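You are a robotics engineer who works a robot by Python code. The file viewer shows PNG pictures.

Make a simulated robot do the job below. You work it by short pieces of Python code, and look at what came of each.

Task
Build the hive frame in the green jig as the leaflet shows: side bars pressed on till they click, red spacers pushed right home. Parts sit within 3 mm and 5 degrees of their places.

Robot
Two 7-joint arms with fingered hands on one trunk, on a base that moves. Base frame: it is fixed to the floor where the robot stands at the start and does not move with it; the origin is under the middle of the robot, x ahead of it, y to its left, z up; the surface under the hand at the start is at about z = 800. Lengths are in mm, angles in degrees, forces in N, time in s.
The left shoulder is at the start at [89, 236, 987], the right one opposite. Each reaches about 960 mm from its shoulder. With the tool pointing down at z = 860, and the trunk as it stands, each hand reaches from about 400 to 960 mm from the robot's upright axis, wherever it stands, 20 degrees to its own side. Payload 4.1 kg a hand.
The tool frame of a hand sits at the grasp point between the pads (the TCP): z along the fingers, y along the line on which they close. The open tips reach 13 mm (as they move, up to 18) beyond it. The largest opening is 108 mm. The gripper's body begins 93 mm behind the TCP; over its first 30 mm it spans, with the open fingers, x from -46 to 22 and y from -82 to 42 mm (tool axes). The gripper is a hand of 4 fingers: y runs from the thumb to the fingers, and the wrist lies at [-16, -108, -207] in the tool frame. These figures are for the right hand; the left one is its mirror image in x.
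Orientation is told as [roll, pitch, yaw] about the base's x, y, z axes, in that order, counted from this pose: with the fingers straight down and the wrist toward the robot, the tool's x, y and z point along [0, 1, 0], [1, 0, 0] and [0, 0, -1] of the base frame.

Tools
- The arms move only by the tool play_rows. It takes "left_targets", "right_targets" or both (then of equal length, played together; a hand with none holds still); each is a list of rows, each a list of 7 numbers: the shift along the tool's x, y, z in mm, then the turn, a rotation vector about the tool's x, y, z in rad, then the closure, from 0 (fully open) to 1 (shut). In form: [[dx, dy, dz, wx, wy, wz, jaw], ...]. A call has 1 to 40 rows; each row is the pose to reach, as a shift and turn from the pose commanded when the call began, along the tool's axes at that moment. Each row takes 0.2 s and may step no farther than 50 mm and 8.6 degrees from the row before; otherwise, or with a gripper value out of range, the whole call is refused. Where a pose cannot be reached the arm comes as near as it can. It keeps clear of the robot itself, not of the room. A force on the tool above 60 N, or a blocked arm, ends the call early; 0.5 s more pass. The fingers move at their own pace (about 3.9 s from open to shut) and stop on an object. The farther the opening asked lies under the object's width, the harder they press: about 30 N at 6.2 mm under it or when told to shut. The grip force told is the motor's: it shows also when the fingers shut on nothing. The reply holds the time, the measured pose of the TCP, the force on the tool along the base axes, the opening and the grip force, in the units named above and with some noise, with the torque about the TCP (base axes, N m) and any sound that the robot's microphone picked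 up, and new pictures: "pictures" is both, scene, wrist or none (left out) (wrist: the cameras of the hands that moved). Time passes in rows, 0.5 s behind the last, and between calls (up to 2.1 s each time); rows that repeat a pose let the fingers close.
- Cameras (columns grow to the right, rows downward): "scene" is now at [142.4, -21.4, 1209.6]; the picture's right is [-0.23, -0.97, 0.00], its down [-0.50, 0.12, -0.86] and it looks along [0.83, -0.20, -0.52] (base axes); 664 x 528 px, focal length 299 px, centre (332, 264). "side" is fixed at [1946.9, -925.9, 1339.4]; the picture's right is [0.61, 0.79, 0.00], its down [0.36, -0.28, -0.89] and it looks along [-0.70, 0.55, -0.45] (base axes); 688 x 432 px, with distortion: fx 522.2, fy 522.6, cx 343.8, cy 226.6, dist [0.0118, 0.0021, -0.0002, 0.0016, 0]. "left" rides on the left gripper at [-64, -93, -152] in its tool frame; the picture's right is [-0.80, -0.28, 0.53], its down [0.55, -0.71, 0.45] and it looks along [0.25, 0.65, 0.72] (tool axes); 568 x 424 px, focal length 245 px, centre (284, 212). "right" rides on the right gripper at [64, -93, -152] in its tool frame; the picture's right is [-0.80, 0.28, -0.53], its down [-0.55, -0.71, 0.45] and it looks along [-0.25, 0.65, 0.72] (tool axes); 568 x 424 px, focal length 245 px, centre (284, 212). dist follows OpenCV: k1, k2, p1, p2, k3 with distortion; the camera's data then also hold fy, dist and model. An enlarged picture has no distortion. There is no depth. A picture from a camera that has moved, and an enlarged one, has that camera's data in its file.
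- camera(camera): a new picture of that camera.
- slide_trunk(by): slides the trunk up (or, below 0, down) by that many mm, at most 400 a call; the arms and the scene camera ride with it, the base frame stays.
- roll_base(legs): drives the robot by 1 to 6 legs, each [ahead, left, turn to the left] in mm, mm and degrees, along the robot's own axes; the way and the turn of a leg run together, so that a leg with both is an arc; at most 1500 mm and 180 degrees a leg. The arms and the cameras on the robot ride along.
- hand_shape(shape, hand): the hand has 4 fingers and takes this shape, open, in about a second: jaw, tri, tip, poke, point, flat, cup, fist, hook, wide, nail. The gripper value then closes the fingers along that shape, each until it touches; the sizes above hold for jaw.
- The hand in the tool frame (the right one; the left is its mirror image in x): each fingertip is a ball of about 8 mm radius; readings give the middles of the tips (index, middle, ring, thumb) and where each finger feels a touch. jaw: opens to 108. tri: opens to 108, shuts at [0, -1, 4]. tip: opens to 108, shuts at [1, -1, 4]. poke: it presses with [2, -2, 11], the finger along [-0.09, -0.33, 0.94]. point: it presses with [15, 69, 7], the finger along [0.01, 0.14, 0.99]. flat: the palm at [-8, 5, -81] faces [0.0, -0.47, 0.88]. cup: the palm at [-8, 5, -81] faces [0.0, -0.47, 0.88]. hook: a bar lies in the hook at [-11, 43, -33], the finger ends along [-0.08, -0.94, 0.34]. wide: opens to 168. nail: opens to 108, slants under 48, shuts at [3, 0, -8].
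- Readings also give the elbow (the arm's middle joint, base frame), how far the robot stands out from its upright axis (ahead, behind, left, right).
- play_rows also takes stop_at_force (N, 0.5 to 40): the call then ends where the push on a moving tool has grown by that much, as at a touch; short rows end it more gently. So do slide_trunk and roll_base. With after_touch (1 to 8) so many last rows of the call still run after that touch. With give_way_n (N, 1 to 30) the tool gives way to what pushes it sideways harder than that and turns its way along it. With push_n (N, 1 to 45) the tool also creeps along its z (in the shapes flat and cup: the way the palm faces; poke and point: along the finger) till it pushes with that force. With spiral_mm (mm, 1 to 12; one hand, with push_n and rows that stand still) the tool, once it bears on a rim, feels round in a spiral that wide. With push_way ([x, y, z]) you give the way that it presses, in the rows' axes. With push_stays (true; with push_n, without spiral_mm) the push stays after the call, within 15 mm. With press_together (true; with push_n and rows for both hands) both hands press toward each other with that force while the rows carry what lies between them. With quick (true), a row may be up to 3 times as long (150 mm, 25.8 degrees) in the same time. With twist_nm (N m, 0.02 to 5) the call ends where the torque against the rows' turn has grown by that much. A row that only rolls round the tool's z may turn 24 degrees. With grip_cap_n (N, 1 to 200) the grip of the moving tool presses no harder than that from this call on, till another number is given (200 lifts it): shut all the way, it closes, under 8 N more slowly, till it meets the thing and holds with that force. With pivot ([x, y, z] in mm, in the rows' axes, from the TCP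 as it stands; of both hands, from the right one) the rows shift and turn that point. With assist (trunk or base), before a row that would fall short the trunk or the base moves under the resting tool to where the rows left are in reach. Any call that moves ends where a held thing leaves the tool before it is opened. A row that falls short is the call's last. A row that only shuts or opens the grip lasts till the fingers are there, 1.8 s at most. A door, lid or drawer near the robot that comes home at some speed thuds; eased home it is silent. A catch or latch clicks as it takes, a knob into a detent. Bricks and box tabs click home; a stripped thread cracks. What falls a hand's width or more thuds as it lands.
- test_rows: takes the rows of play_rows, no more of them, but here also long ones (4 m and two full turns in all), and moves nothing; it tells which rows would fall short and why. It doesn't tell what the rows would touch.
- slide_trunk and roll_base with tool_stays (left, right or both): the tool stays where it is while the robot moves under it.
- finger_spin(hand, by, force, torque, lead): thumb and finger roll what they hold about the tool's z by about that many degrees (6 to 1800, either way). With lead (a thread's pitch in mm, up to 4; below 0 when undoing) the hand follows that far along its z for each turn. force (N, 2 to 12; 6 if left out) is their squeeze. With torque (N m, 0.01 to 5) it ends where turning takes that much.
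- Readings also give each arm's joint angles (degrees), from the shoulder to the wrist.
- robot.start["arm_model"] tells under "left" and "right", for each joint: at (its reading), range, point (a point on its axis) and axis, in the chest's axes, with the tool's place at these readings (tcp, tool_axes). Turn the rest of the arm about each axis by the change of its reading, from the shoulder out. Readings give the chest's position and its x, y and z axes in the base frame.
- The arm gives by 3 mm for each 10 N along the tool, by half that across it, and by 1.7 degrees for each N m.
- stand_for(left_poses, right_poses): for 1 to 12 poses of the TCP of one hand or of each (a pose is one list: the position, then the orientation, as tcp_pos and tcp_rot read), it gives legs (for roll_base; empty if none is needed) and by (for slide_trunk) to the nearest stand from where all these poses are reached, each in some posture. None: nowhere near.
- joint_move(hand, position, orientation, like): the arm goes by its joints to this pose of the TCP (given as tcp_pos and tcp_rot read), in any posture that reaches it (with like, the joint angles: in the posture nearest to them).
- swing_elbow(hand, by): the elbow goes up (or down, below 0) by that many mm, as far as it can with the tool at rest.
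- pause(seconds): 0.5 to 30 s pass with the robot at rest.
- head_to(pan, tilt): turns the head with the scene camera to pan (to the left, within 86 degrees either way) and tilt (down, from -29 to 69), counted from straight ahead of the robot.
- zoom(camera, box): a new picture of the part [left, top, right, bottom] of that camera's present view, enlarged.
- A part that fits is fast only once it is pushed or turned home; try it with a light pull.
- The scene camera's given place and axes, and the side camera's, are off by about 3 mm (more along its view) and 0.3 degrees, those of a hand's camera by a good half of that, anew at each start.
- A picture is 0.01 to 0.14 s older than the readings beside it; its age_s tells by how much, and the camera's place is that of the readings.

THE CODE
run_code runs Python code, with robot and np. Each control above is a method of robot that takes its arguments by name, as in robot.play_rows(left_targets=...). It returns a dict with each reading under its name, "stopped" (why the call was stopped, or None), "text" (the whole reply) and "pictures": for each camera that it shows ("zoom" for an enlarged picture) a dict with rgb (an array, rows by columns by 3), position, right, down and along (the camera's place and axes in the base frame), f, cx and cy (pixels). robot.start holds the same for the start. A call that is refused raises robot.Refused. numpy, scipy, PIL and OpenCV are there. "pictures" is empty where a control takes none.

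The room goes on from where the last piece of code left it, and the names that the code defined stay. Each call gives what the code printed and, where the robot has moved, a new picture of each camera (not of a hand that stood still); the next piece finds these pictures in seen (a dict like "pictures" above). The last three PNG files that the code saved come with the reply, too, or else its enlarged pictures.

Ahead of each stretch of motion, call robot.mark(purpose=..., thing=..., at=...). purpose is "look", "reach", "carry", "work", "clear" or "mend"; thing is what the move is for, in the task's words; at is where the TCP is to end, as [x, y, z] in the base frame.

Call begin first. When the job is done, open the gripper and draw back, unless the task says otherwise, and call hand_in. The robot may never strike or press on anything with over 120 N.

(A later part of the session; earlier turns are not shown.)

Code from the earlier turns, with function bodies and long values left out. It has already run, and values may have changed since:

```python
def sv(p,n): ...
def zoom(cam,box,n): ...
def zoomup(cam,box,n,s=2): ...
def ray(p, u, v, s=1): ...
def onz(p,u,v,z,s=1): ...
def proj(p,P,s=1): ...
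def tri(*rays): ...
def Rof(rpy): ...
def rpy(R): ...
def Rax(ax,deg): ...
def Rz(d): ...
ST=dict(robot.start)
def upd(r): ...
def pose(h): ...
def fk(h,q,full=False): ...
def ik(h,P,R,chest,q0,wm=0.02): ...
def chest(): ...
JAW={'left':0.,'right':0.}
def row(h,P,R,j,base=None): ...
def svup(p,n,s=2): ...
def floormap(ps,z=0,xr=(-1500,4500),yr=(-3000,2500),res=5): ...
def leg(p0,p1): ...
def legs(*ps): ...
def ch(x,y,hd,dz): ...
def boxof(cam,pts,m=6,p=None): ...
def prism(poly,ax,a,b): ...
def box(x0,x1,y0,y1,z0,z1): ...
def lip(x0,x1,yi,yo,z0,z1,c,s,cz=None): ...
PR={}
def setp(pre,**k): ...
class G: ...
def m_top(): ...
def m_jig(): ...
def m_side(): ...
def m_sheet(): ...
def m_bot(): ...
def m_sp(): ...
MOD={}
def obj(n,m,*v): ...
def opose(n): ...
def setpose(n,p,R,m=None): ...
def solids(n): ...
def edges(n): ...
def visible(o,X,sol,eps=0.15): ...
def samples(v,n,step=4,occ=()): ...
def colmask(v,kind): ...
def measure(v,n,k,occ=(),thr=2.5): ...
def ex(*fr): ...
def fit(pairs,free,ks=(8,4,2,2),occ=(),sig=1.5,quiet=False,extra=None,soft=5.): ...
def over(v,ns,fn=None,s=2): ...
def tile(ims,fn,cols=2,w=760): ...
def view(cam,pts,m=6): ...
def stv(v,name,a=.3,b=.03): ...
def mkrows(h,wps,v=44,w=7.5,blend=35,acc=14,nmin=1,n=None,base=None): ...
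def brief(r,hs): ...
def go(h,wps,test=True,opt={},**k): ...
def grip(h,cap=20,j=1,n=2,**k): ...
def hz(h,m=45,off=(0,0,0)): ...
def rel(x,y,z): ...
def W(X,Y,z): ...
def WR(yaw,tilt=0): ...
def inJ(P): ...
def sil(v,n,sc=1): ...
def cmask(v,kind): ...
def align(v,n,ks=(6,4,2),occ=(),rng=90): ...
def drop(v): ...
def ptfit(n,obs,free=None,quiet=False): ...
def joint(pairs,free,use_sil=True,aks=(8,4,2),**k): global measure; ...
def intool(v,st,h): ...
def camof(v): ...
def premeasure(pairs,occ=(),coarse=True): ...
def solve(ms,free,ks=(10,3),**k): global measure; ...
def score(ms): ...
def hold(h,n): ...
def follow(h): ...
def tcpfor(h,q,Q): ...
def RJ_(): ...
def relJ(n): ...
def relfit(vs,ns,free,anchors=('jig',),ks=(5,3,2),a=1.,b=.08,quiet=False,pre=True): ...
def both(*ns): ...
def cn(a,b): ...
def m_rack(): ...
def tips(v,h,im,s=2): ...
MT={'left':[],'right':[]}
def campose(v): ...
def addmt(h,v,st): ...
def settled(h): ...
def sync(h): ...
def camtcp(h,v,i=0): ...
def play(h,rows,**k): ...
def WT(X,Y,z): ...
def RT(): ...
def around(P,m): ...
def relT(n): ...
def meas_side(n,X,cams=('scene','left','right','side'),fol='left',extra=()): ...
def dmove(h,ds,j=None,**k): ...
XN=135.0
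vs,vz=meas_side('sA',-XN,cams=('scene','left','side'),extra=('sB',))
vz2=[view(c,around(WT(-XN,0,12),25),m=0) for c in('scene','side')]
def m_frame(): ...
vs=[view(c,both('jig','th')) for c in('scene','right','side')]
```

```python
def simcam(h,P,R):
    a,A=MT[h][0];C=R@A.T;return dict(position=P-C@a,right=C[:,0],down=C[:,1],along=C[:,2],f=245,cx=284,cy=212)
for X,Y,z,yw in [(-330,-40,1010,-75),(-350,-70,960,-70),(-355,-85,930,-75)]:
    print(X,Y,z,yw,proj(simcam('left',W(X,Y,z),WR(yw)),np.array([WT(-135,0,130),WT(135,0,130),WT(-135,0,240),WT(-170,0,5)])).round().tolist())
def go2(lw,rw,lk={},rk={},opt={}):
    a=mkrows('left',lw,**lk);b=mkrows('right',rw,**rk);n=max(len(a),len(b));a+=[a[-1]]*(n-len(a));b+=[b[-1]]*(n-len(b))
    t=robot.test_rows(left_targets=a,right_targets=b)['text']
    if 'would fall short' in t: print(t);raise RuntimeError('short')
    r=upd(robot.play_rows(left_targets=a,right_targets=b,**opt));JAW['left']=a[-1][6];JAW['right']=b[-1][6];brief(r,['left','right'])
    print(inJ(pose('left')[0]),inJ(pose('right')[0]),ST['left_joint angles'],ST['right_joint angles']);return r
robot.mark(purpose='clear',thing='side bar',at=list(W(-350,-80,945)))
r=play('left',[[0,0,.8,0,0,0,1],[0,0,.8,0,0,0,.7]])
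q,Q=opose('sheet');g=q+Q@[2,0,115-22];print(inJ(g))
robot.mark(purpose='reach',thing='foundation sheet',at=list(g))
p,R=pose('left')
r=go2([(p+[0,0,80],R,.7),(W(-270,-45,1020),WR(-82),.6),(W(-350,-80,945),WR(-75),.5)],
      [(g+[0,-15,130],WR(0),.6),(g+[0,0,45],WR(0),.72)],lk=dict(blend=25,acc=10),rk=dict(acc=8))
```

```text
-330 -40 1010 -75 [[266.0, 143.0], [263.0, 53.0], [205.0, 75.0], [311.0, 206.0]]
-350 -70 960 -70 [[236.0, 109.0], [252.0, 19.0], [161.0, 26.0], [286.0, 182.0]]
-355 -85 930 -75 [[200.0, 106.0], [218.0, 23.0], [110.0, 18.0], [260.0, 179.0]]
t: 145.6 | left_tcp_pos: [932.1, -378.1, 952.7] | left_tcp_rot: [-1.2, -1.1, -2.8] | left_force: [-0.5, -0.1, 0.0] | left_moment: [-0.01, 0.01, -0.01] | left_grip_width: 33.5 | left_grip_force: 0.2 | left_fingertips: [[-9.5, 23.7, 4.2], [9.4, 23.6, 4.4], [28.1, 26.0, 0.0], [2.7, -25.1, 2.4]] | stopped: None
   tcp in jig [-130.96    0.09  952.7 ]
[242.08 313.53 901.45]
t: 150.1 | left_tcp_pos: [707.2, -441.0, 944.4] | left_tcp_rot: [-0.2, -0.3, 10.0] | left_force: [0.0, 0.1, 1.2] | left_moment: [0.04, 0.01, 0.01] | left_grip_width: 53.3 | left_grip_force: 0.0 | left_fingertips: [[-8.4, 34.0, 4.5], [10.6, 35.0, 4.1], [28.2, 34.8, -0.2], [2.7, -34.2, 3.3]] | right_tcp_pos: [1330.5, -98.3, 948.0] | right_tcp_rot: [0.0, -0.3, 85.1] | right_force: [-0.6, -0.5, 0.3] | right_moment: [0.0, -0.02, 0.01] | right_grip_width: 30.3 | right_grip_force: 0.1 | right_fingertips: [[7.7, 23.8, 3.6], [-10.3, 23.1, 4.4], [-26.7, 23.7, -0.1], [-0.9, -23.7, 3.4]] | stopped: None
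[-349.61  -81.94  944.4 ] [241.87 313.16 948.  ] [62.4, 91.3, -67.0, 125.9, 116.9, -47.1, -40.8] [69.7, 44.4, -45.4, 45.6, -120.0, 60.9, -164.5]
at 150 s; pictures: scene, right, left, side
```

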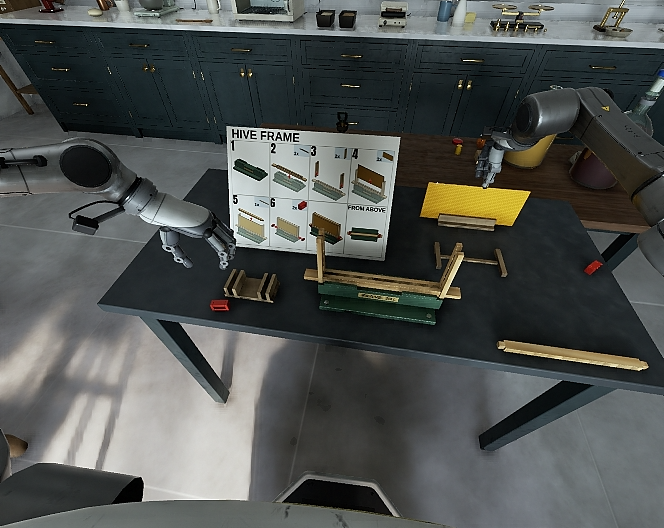

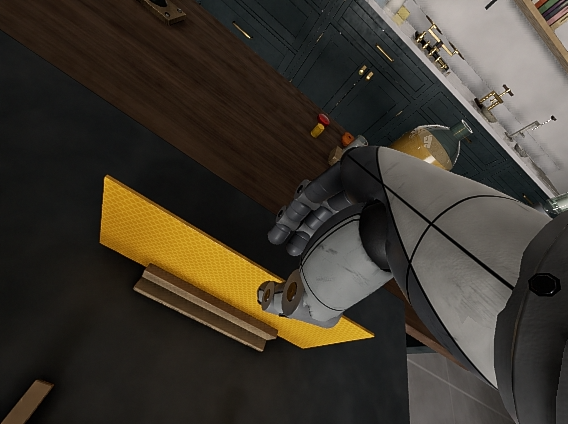

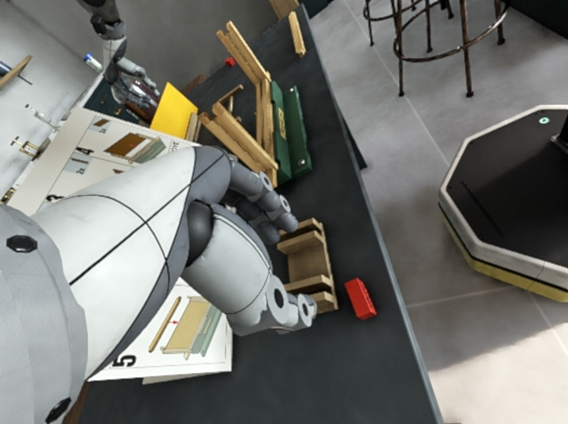

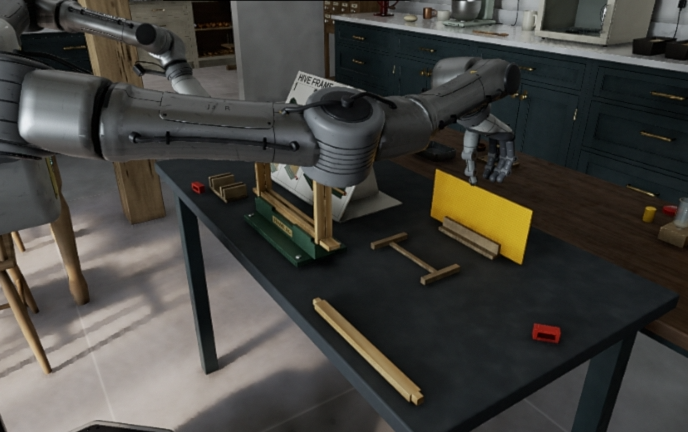

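```python
vs=[view(c,both('jig','th')) for c in('scene','left','side')]
relfit(vs,['th'],ex('th:x,y,z,rz'),a=1.5)
tile([over(v,['th','jig']) for v in vs],'z1.png',cols=3,w=600)
v2=[view(c,hz('right',60,(0,0,15))) for c in('scene','right','side')]
tile([tips(v,'right',over(v,['sheet'])) for v in v2],'z2.png',cols=3,w=600)
```

```text
scene/th:1608:0.25 scene/jig:815:0.25 left/th:1038:0.50 left/jig:308:0.25 side/th:922:0.25 side/jig:352:0.50
s18left [ 0.8   2.25  0.53 -0.06 -0.04 -0.07]
s18scene [-0.14  0.29  0.19  0.01  0.01  0.01]
s18side [ 0.03  0.08  0.   -0.    0.    0.  ]
th in jig frame [  1.18  -0.64 845.     0.     0.    -0.11]
at 150 s; pictures: z1.png, z2.png
```

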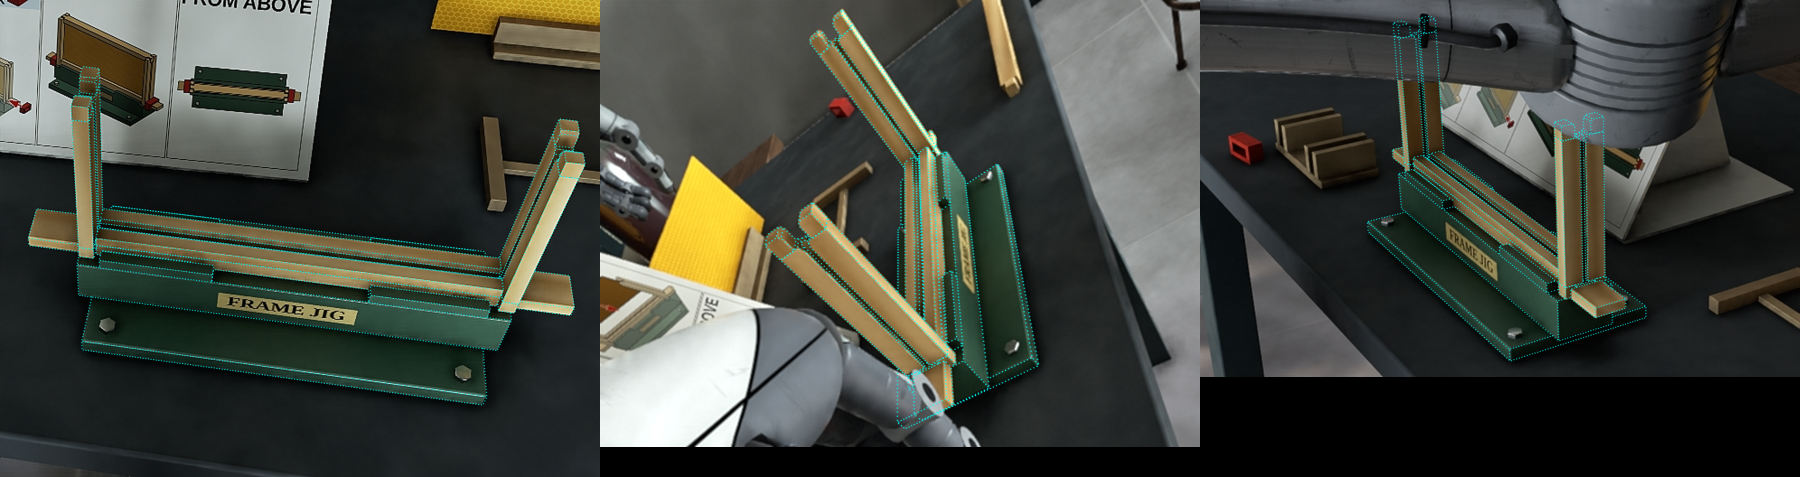

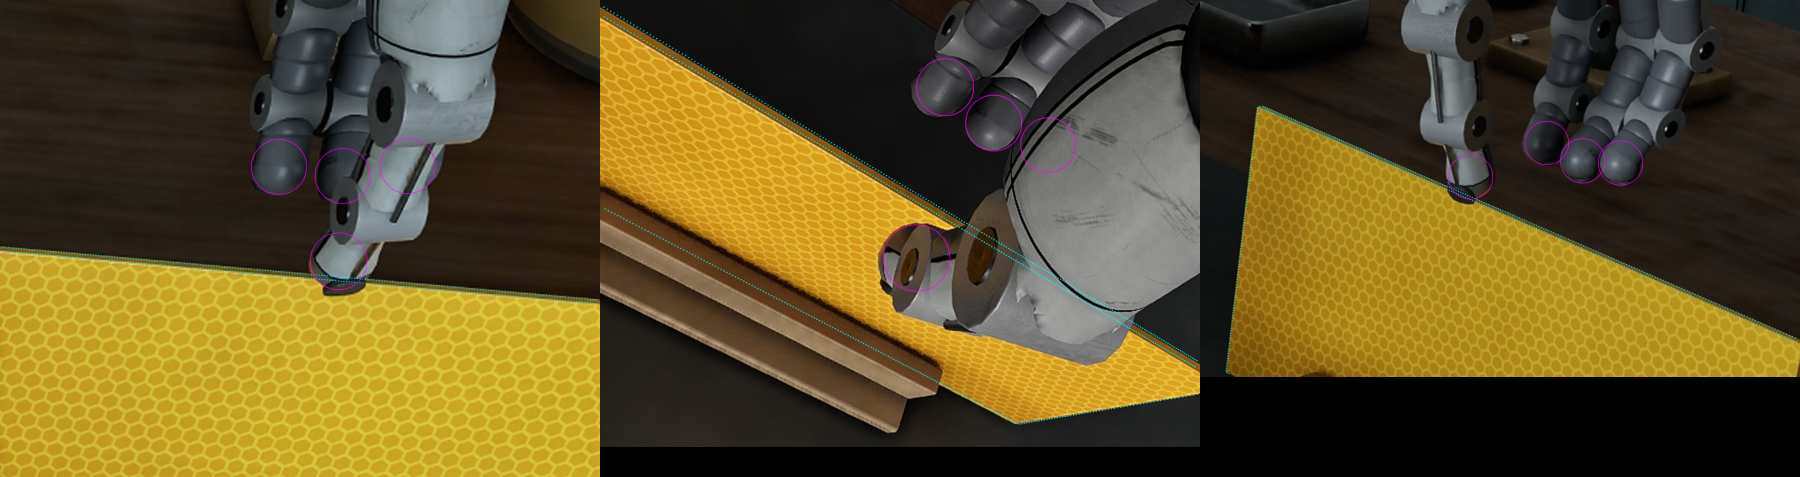

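```python
r=go('right',[(W(239,312.3,901),WR(0),.8)],acc=7,v=16);print(ST['right_joint angles'])
r=grip('right',12)
```

```text
t: 151.6 | right_tcp_pos: [1325.6, -100.0, 901.8] | right_tcp_rot: [-0.1, 0.4, 85.0] | right_force: [-0.5, -0.5, 0.3] | right_moment: [0.01, 0.01, 0.02] | right_grip_width: 19.9 | right_grip_force: 0.1 | right_fingertips: [[8.2, 19.2, 4.0], [-9.7, 17.8, 4.6], [-26.9, 18.9, 0.3], [-1.1, -18.6, 3.0]] | stopped: None
   tcp in jig [237.13 311.04 901.8 ]
[67.1, 42.4, -46.6, 43.8, -120.5, 57.3, -164.4]
t: 153.1 | right_tcp_pos: [1325.9, -100.0, 902.2] | right_tcp_rot: [-0.1, 0.4, 85.0] | right_force: [-0.3, -0.3, 0.7] | right_mean force: [-0.06, -0.07, 0.48] | right_moment: [0.01, 0.01, 0.0] | right_grip_width: 0.0 | right_grip_force: 12.3 | right_fingertips: [[8.9, 6.1, 5.3], [-10.8, 7.0, 2.6], [-27.1, 7.5, -0.6], [1.1, -8.4, 3.8]] | right_touch: [[9.2, 1.6, 5.3], [-10.3, 0.4, 2.0], [-27.2, 0.7, 0.1], [0.8, -3.3, 3.9]] | stopped: None
   tcp in jig [237.43 311.07 902.2 ]
at 153 s; pictures: scene, right, side
```

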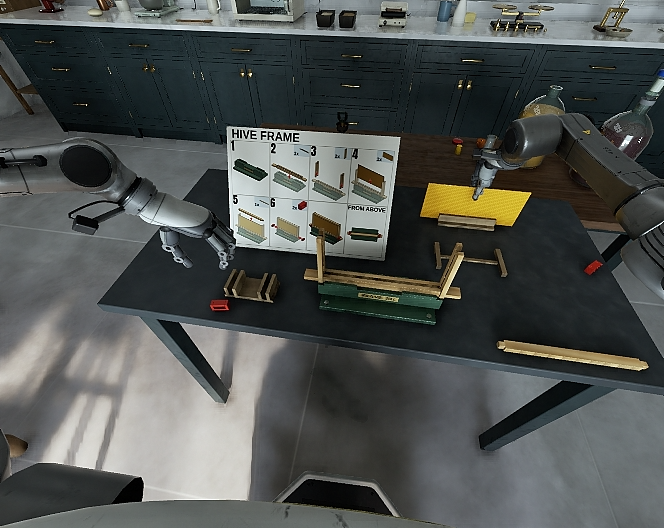

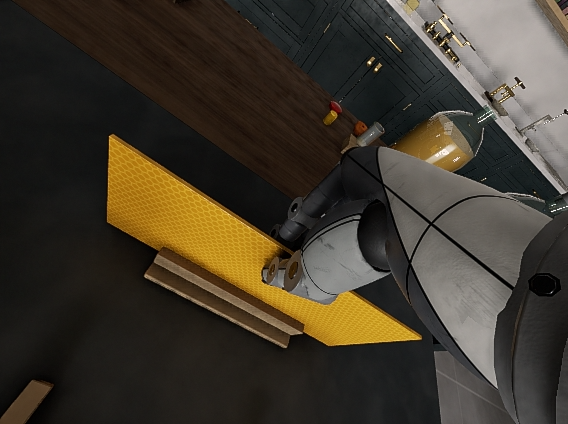

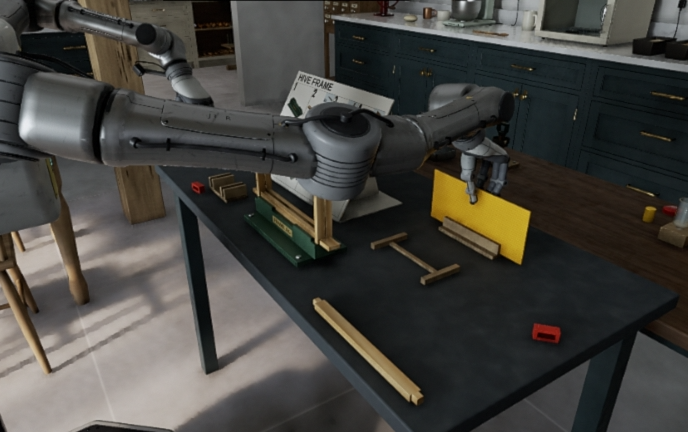

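```python
vs=[view(c,both('sheet')) for c in('scene','right','side','left')]
relfit(vs,['sheet'],ex('sheet'),anchors=(),a=1.)
tile([over(v,['sheet']) for v in vs],'z1.png',w=700);print(hold('right','sheet'))
```

```text
scene/sheet:454:0.25 right/sheet:378:0.25 side/sheet:386:0.25 left/sheet:167:0.50
s19left [-0.39  1.55  0.66 -0.15 -0.03 -0.08]
s19right [ 1.51 -0.05 -1.23  0.    0.1   0.05]
s19scene [-0.24 -0.03 -0.13 -0.01 -0.02  0.01]
s19side [-0.02  0.04 -0.01 -0.   -0.    0.  ]
sheet in jig frame [239.69 309.95 808.19   0.12   0.06  -0.49]
('sheet', array([-2.09, -0.46, 94.02]), array([[-1.  , -0.01, -0.  ],
       [-0.01,  1.  , -0.01],
       [ 0.  , -0.01, -1.  ]]))
at 153 s; pictures: z1.png
```

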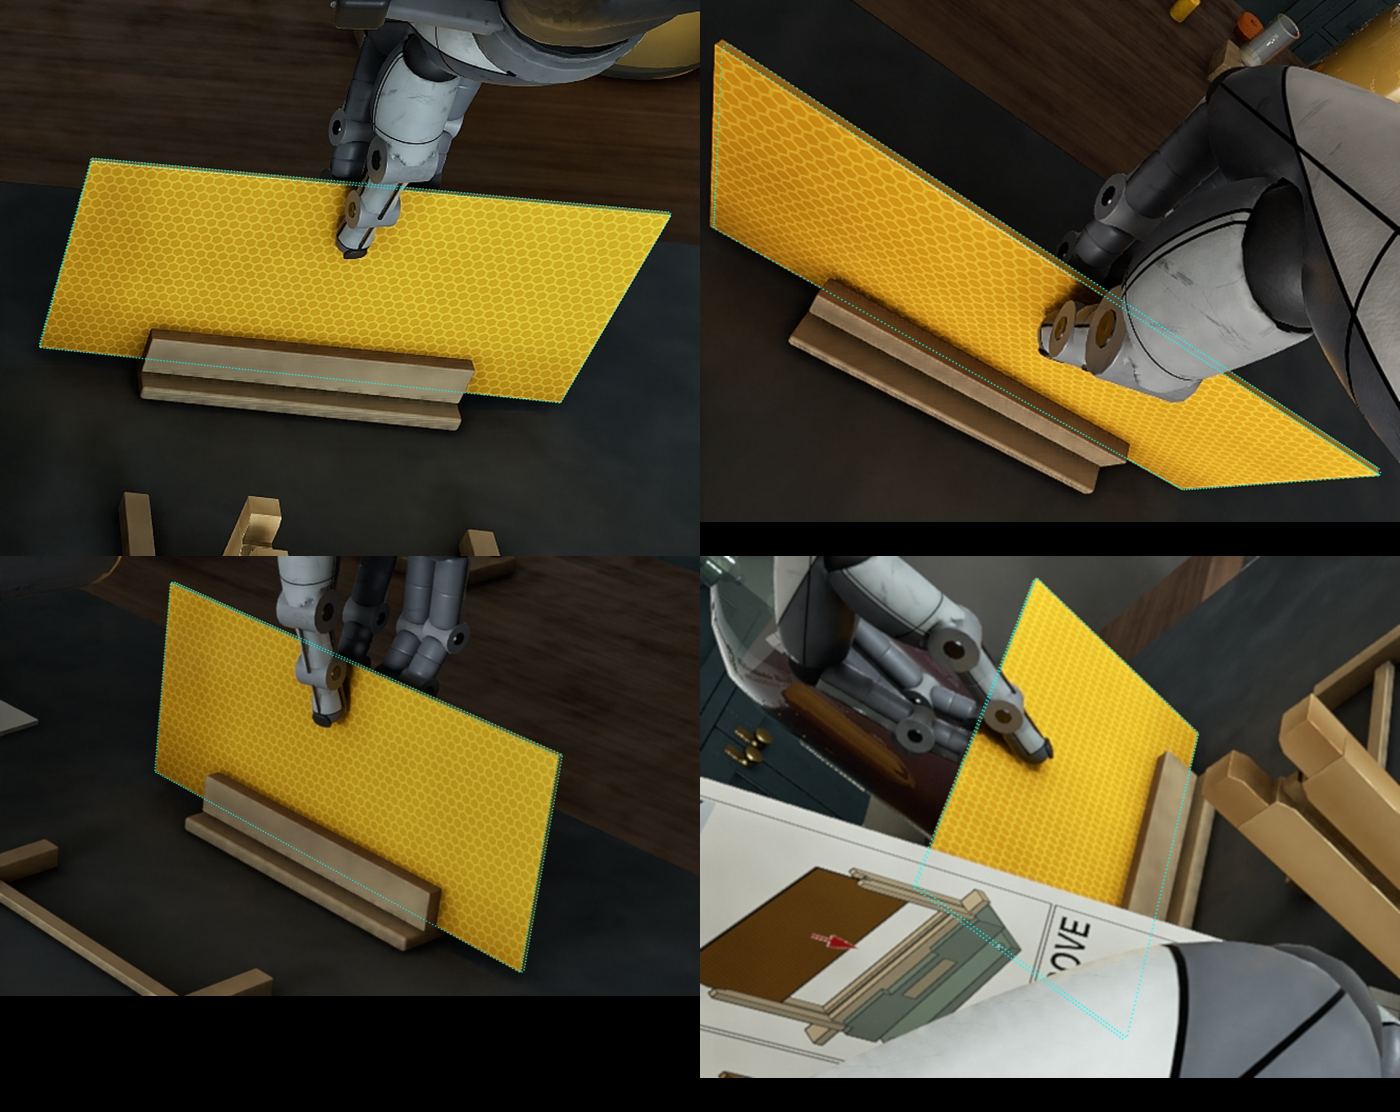

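```python
setp('F',t=3)
fit([(v,'sheet') for v in vs],ex('sheet','F',*set(v['st'] for v in vs)),ks=(4,2),quiet=True);print({k:round(PR[k],2) for k in ex('F')});hold('right','sheet')
robot.mark(purpose='carry',thing='foundation sheet',at=list(tcpfor('right',WT(0,0,9.5),RT())[0]))
p,R=pose('right');P,R2=tcpfor('right',WT(0,0,144),RT())
r=go('right',[(p+[0,0,70],R,1),(W(215,150,P[2]+22),R2,1),(P+[8,6,22],R2,1),(P,R2,1)],v=38,blend=30,acc=8);print(ST['right_joint angles'])
```

```text
{'F.L': 264.38, 'F.t': 2.51, 'F.H': 115.11}
t: 158.2 | right_tcp_pos: [1062.9, -388.9, 1081.5] | right_tcp_rot: [0.0, 0.3, 85.5] | right_force: [-0.2, 0.1, 0.0] | right_moment: [0.0, 0.02, 0.01] | right_grip_width: 0.0 | right_grip_force: 12.3 | right_fingertips: [[9.2, 5.1, 5.0], [-9.0, 7.0, 3.5], [-27.1, 7.5, -0.6], [1.1, -8.4, 3.8]] | right_touch: [[9.3, 0.9, 4.9], [-9.6, 1.6, 3.9], [-26.9, 1.4, 0.1], [1.5, -1.8, 4.0]] | stopped: None
   tcp in jig [   0.28    0.59 1081.5 ]
[86.6, 46.6, -55.7, 111.3, -115.6, 99.7, -100.6]
at 158 s; pictures: scene, right, side
```

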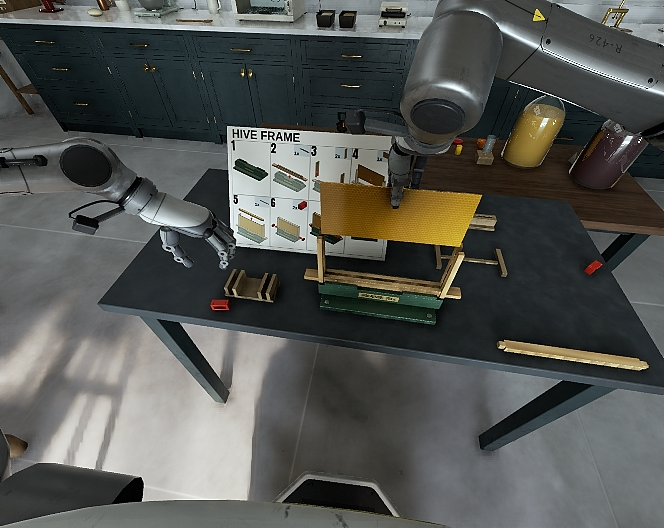

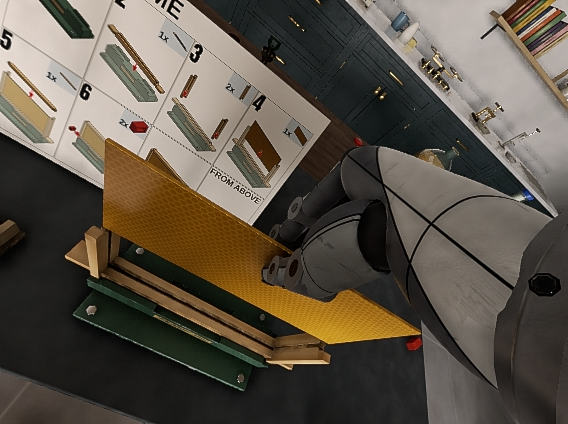

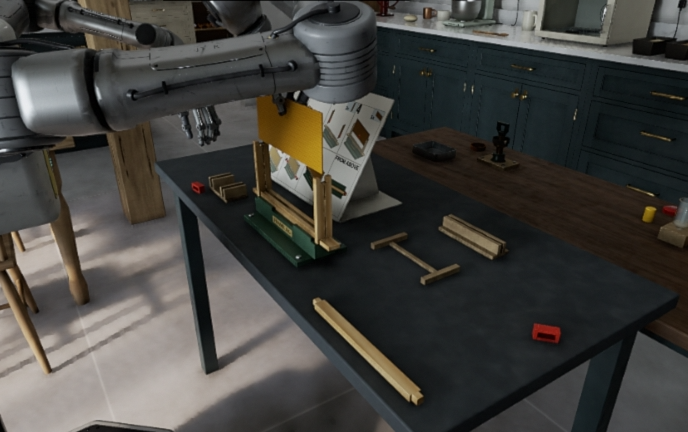

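```python
follow('right');print('pred',relT('sheet'))
vs=[view(c,both('sheet','th')) for c in('scene','right','side','left')]
relfit(vs,['sheet'],ex('sheet'),anchors=('th','jig'),a=1.5);print(relT('sheet'))
tile([over(v,['sheet','th','jig']) for v in vs],'z1.png',w=800)
```

```text
pred [  1.19   0.29 142.61   0.27   0.15   0.12]
scene/sheet:474:0.25 scene/th:1412:0.25 scene/jig:603:0.25 right/sheet:394:0.25 right/th:1008:0.50 right/jig:433:0.50 side/sheet:191:0.25 side/th:851:0.25 side/jig:228:0.25 left/sheet:200:0.50 left/th:951:0.50 left/jig:277:0.25
s20left [ 0.45  1.85  0.13 -0.13 -0.07  0.01]
s20right [ 0.43 -0.44  1.34 -0.09 -0.01  0.05]
s20scene [-0.16  0.21  0.1  -0.    0.02  0.  ]
s20side [-0.01  0.08  0.03 -0.    0.    0.  ]
sheet in jig frame [  0.81  -2.05 985.59  -0.83   0.01   1.37]
[ -0.36  -1.41 140.58  -0.83   0.01   1.48]
at 158 s; pictures: z1.png
```

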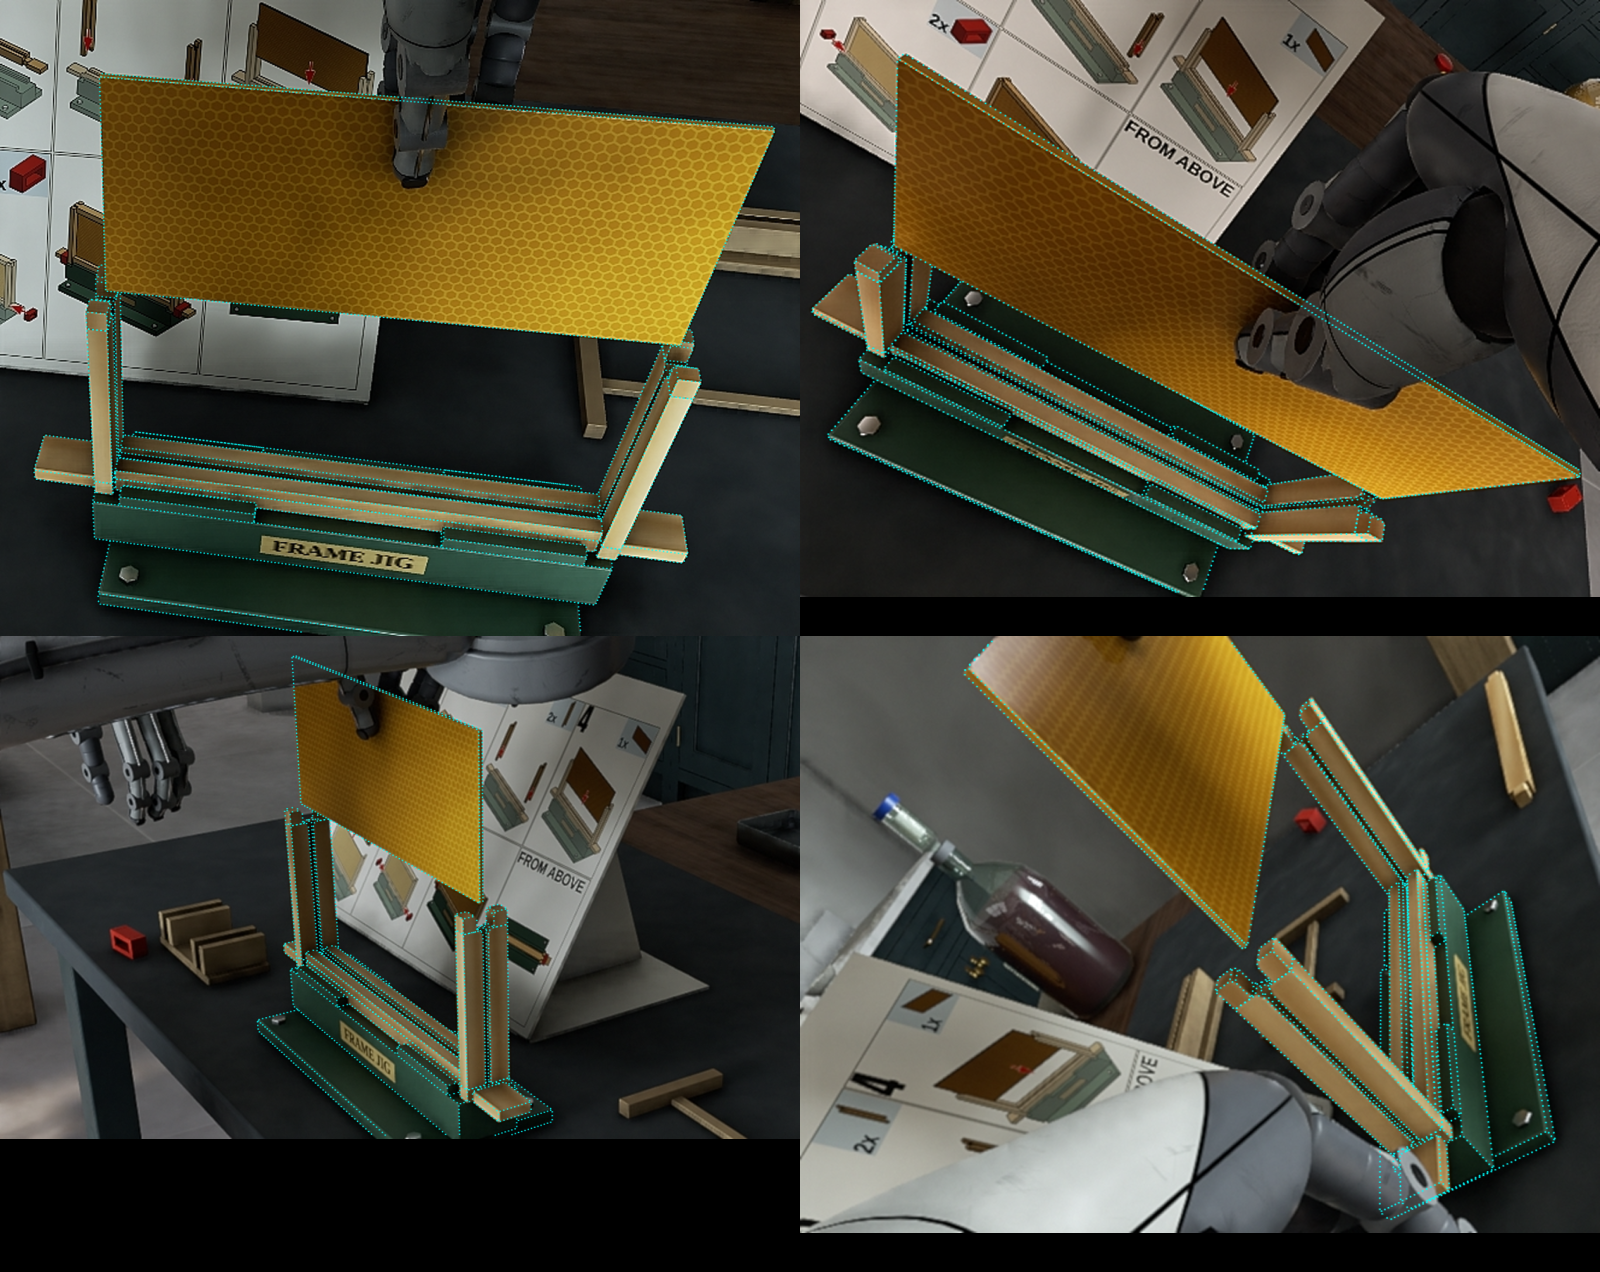

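```python
hold('right','sheet')
P,R=tcpfor('right',WT(0,0,138),RT())
rows=mkrows('right',[(P,R,1)],n=2,acc=1)+[row('right',P+[0,0,-z],R,1) for z in(3,6.5,9,10)]
r=play('right',rows,stop_at_force=3)
```

```text
t: 159.6 | right_tcp_pos: [1065.3, -388.9, 1067.5] | right_tcp_rot: [0.2, -0.3, 84.2] | right_force: [0.4, -0.7, -0.9] | right_moment: [0.01, -0.01, 0.0] | right_grip_width: 0.0 | right_grip_force: 11.7 | right_fingertips: [[9.2, 5.1, 5.0], [-9.0, 7.0, 3.5], [-27.1, 7.5, -0.6], [1.1, -8.4, 3.8]] | right_touch: [[9.7, -0.6, 4.4], [-8.5, 0.6, 4.0], [-26.4, 1.1, -0.3], [0.9, -1.7, 4.3]] | stopped: None
   tcp in jig [   2.67    0.8  1067.5 ]
at 160 s; pictures: scene, right, side
```

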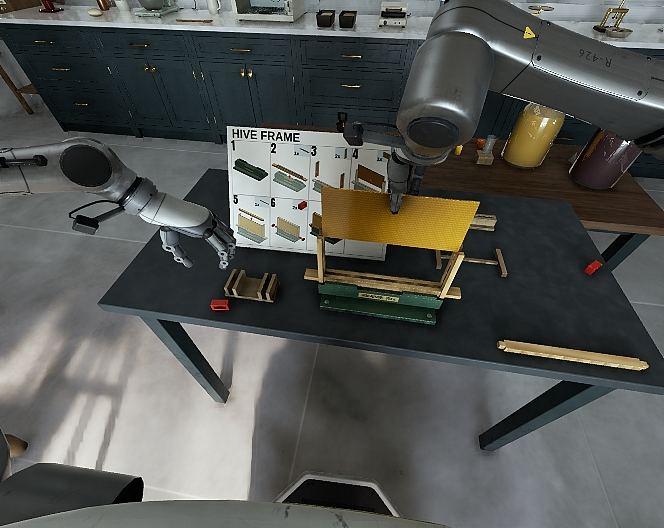

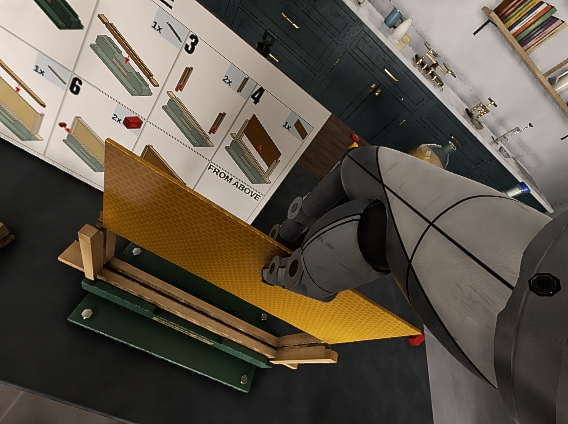

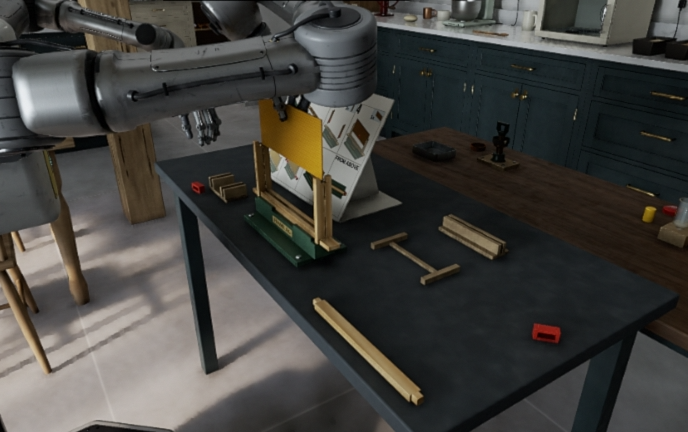

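```python
def meas_top(n,h,zc=126,cams=('scene','right','side','left'),anch=('th','jig'),show=True):
    if h: follow(h);print('pred',relT(n))
    vs=[view(c,both(n,'th')) for c in cams]
    relfit(vs,[n],ex(n),anchors=anch,a=1.5,quiet=True)
    vz=[]
    for s in(-1,1):
        for v in vs:
            w=view(v['cam'],around(WT(s*133,0,zc),22),m=0)
            if w: w['st']=v['st'];vz.append(w)
    occ=(n,)+anch
    fit([(v,m) for v in vs+vz for m in occ],ex(n,*set(v['st'] for v in vs)),ks=(5,3,2),occ=occ,quiet=True)
    print('meas',relT(n))
    tile([over(v,occ) for v in vs],'z1.png',w=600);tile([over(v,occ) for v in vz],'z2.png',w=470,cols=len(cams))
    return vs,vz
vs,vz=meas_top('sheet','right')
```

```text
pred [  1.65  -0.2  126.56  -0.23   0.2    0.18]
meas [  0.39   0.84 128.04  -0.15   0.06   0.14]
at 160 s; pictures: z1.png, z2.png
```

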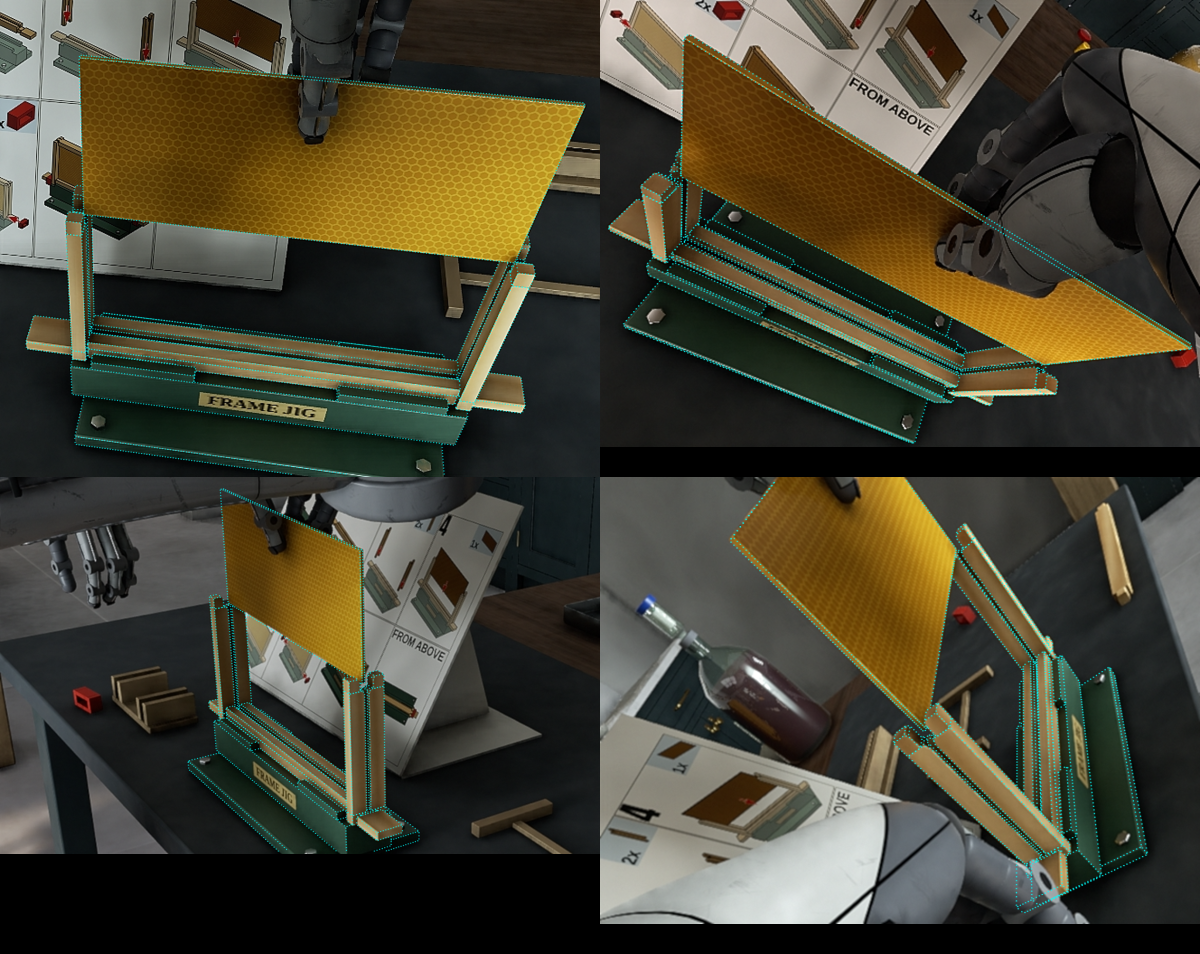

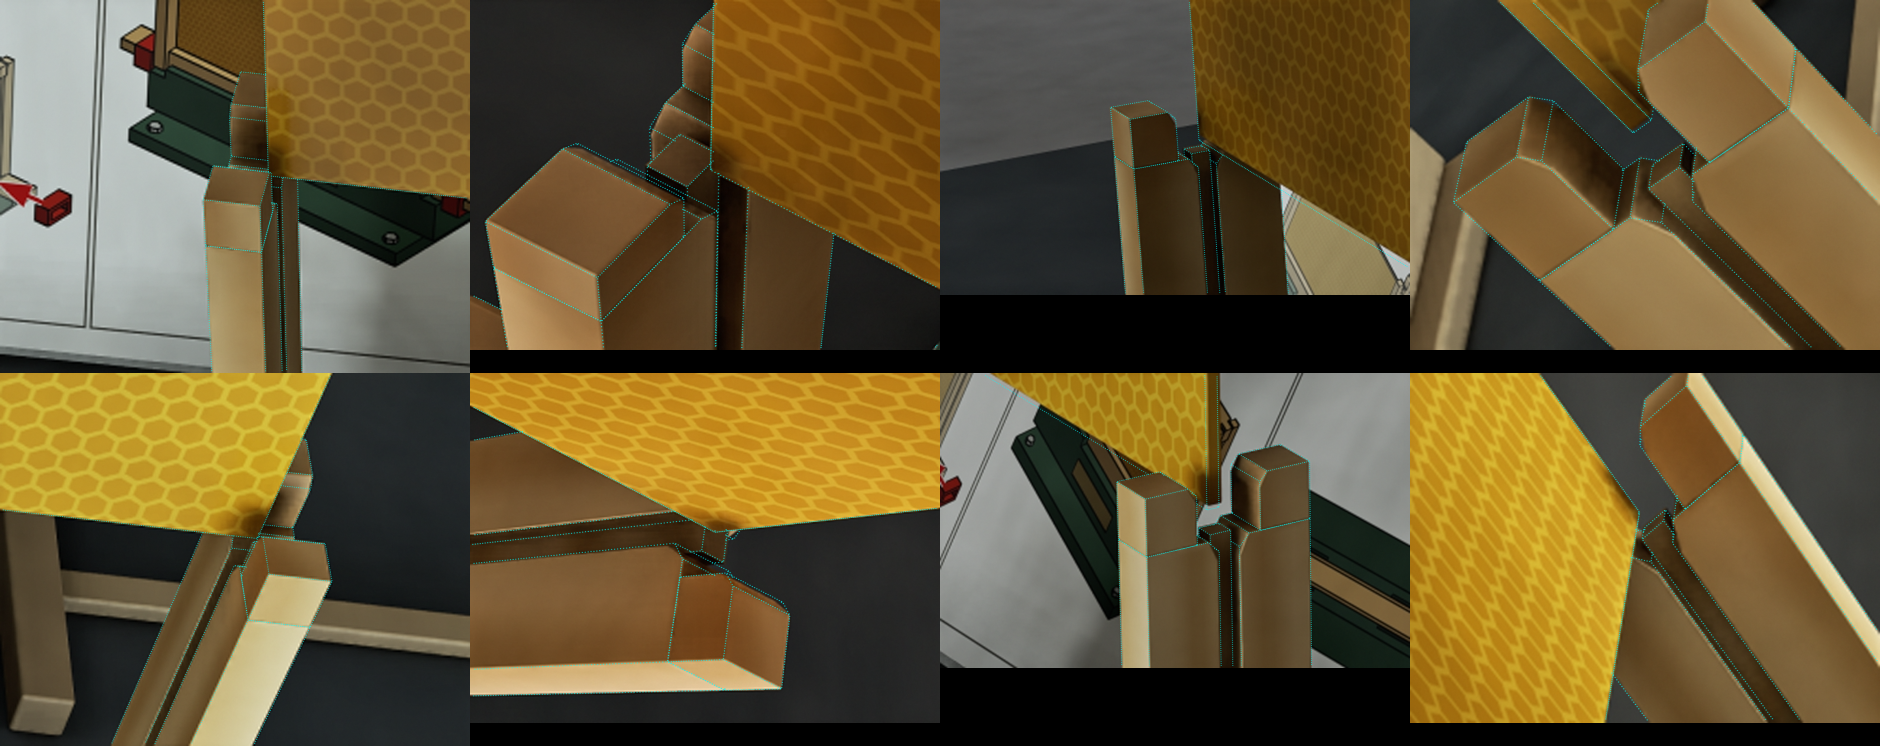

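```python
hold('right','sheet')
robot.mark(purpose='work',thing='foundation sheet',at=list(tcpfor('right',WT(0,0,9.5),RT())[0]))
r=dmove('right',[(-.3,-.6,-z) for z in(1.5,3,4.5,6.5,9,13,18,23)],stop_at_force=2.5)
follow('right');print(relT('sheet'))
```

```text
t: 161.7 | right_tcp_pos: [1062.6, -389.0, 1046.5] | right_tcp_rot: [0.3, -0.3, 84.2] | right_force: [1.1, 0.5, 1.3] | right_moment: [0.02, 0.11, 0.01] | right_grip_width: 0.0 | right_grip_force: 11.6 | right_fingertips: [[10.0, 4.6, 4.9], [-10.9, 8.4, 5.1], [-27.3, 7.9, 1.3], [1.1, -8.4, 3.8]] | right_touch: [[9.5, 0.5, 5.2], [-11.4, 1.4, 4.6], [-28.2, 2.6, 0.9], [1.2, -3.1, 4.1]] | stopped: None
   tcp in jig [  -0.01    0.47 1046.5 ]
[ -2.46   0.51 107.04  -0.15   0.16   0.14]
at 162 s; pictures: scene, right, side
```

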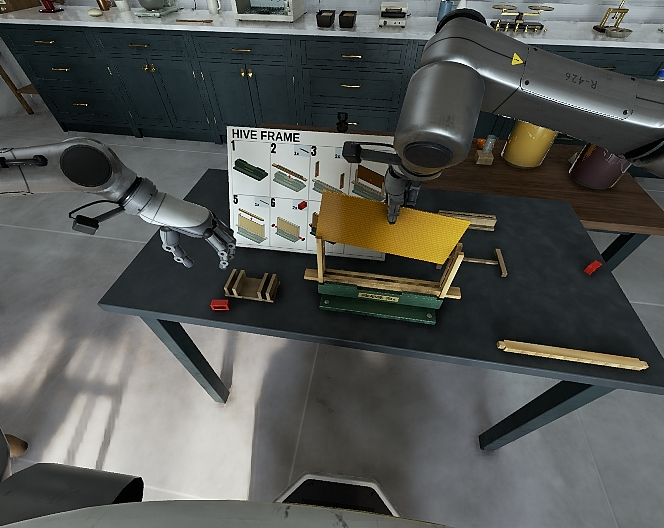

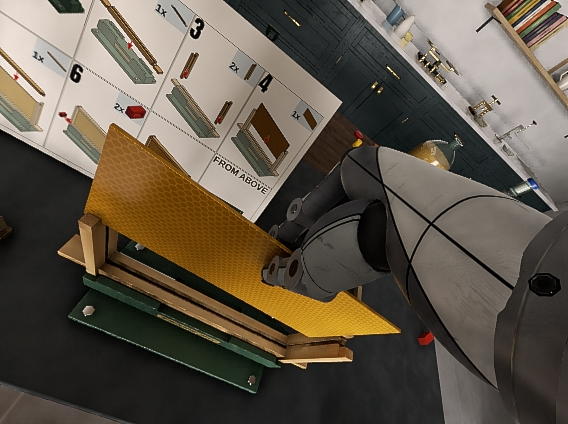

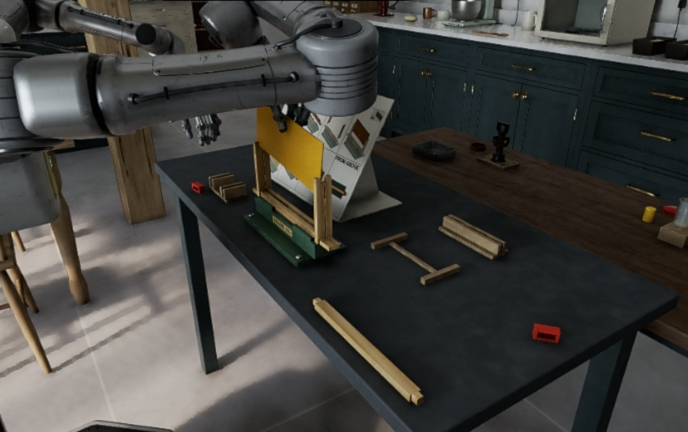

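```python
vs,vz=meas_top('sheet','right',zc=115)
```

```text
pred [ -2.46   0.51 107.04  -0.15   0.16   0.14]
meas [ -4.46   0.64 106.41  -0.12   2.5    1.09]
at 162 s; pictures: z1.png, z2.png
```

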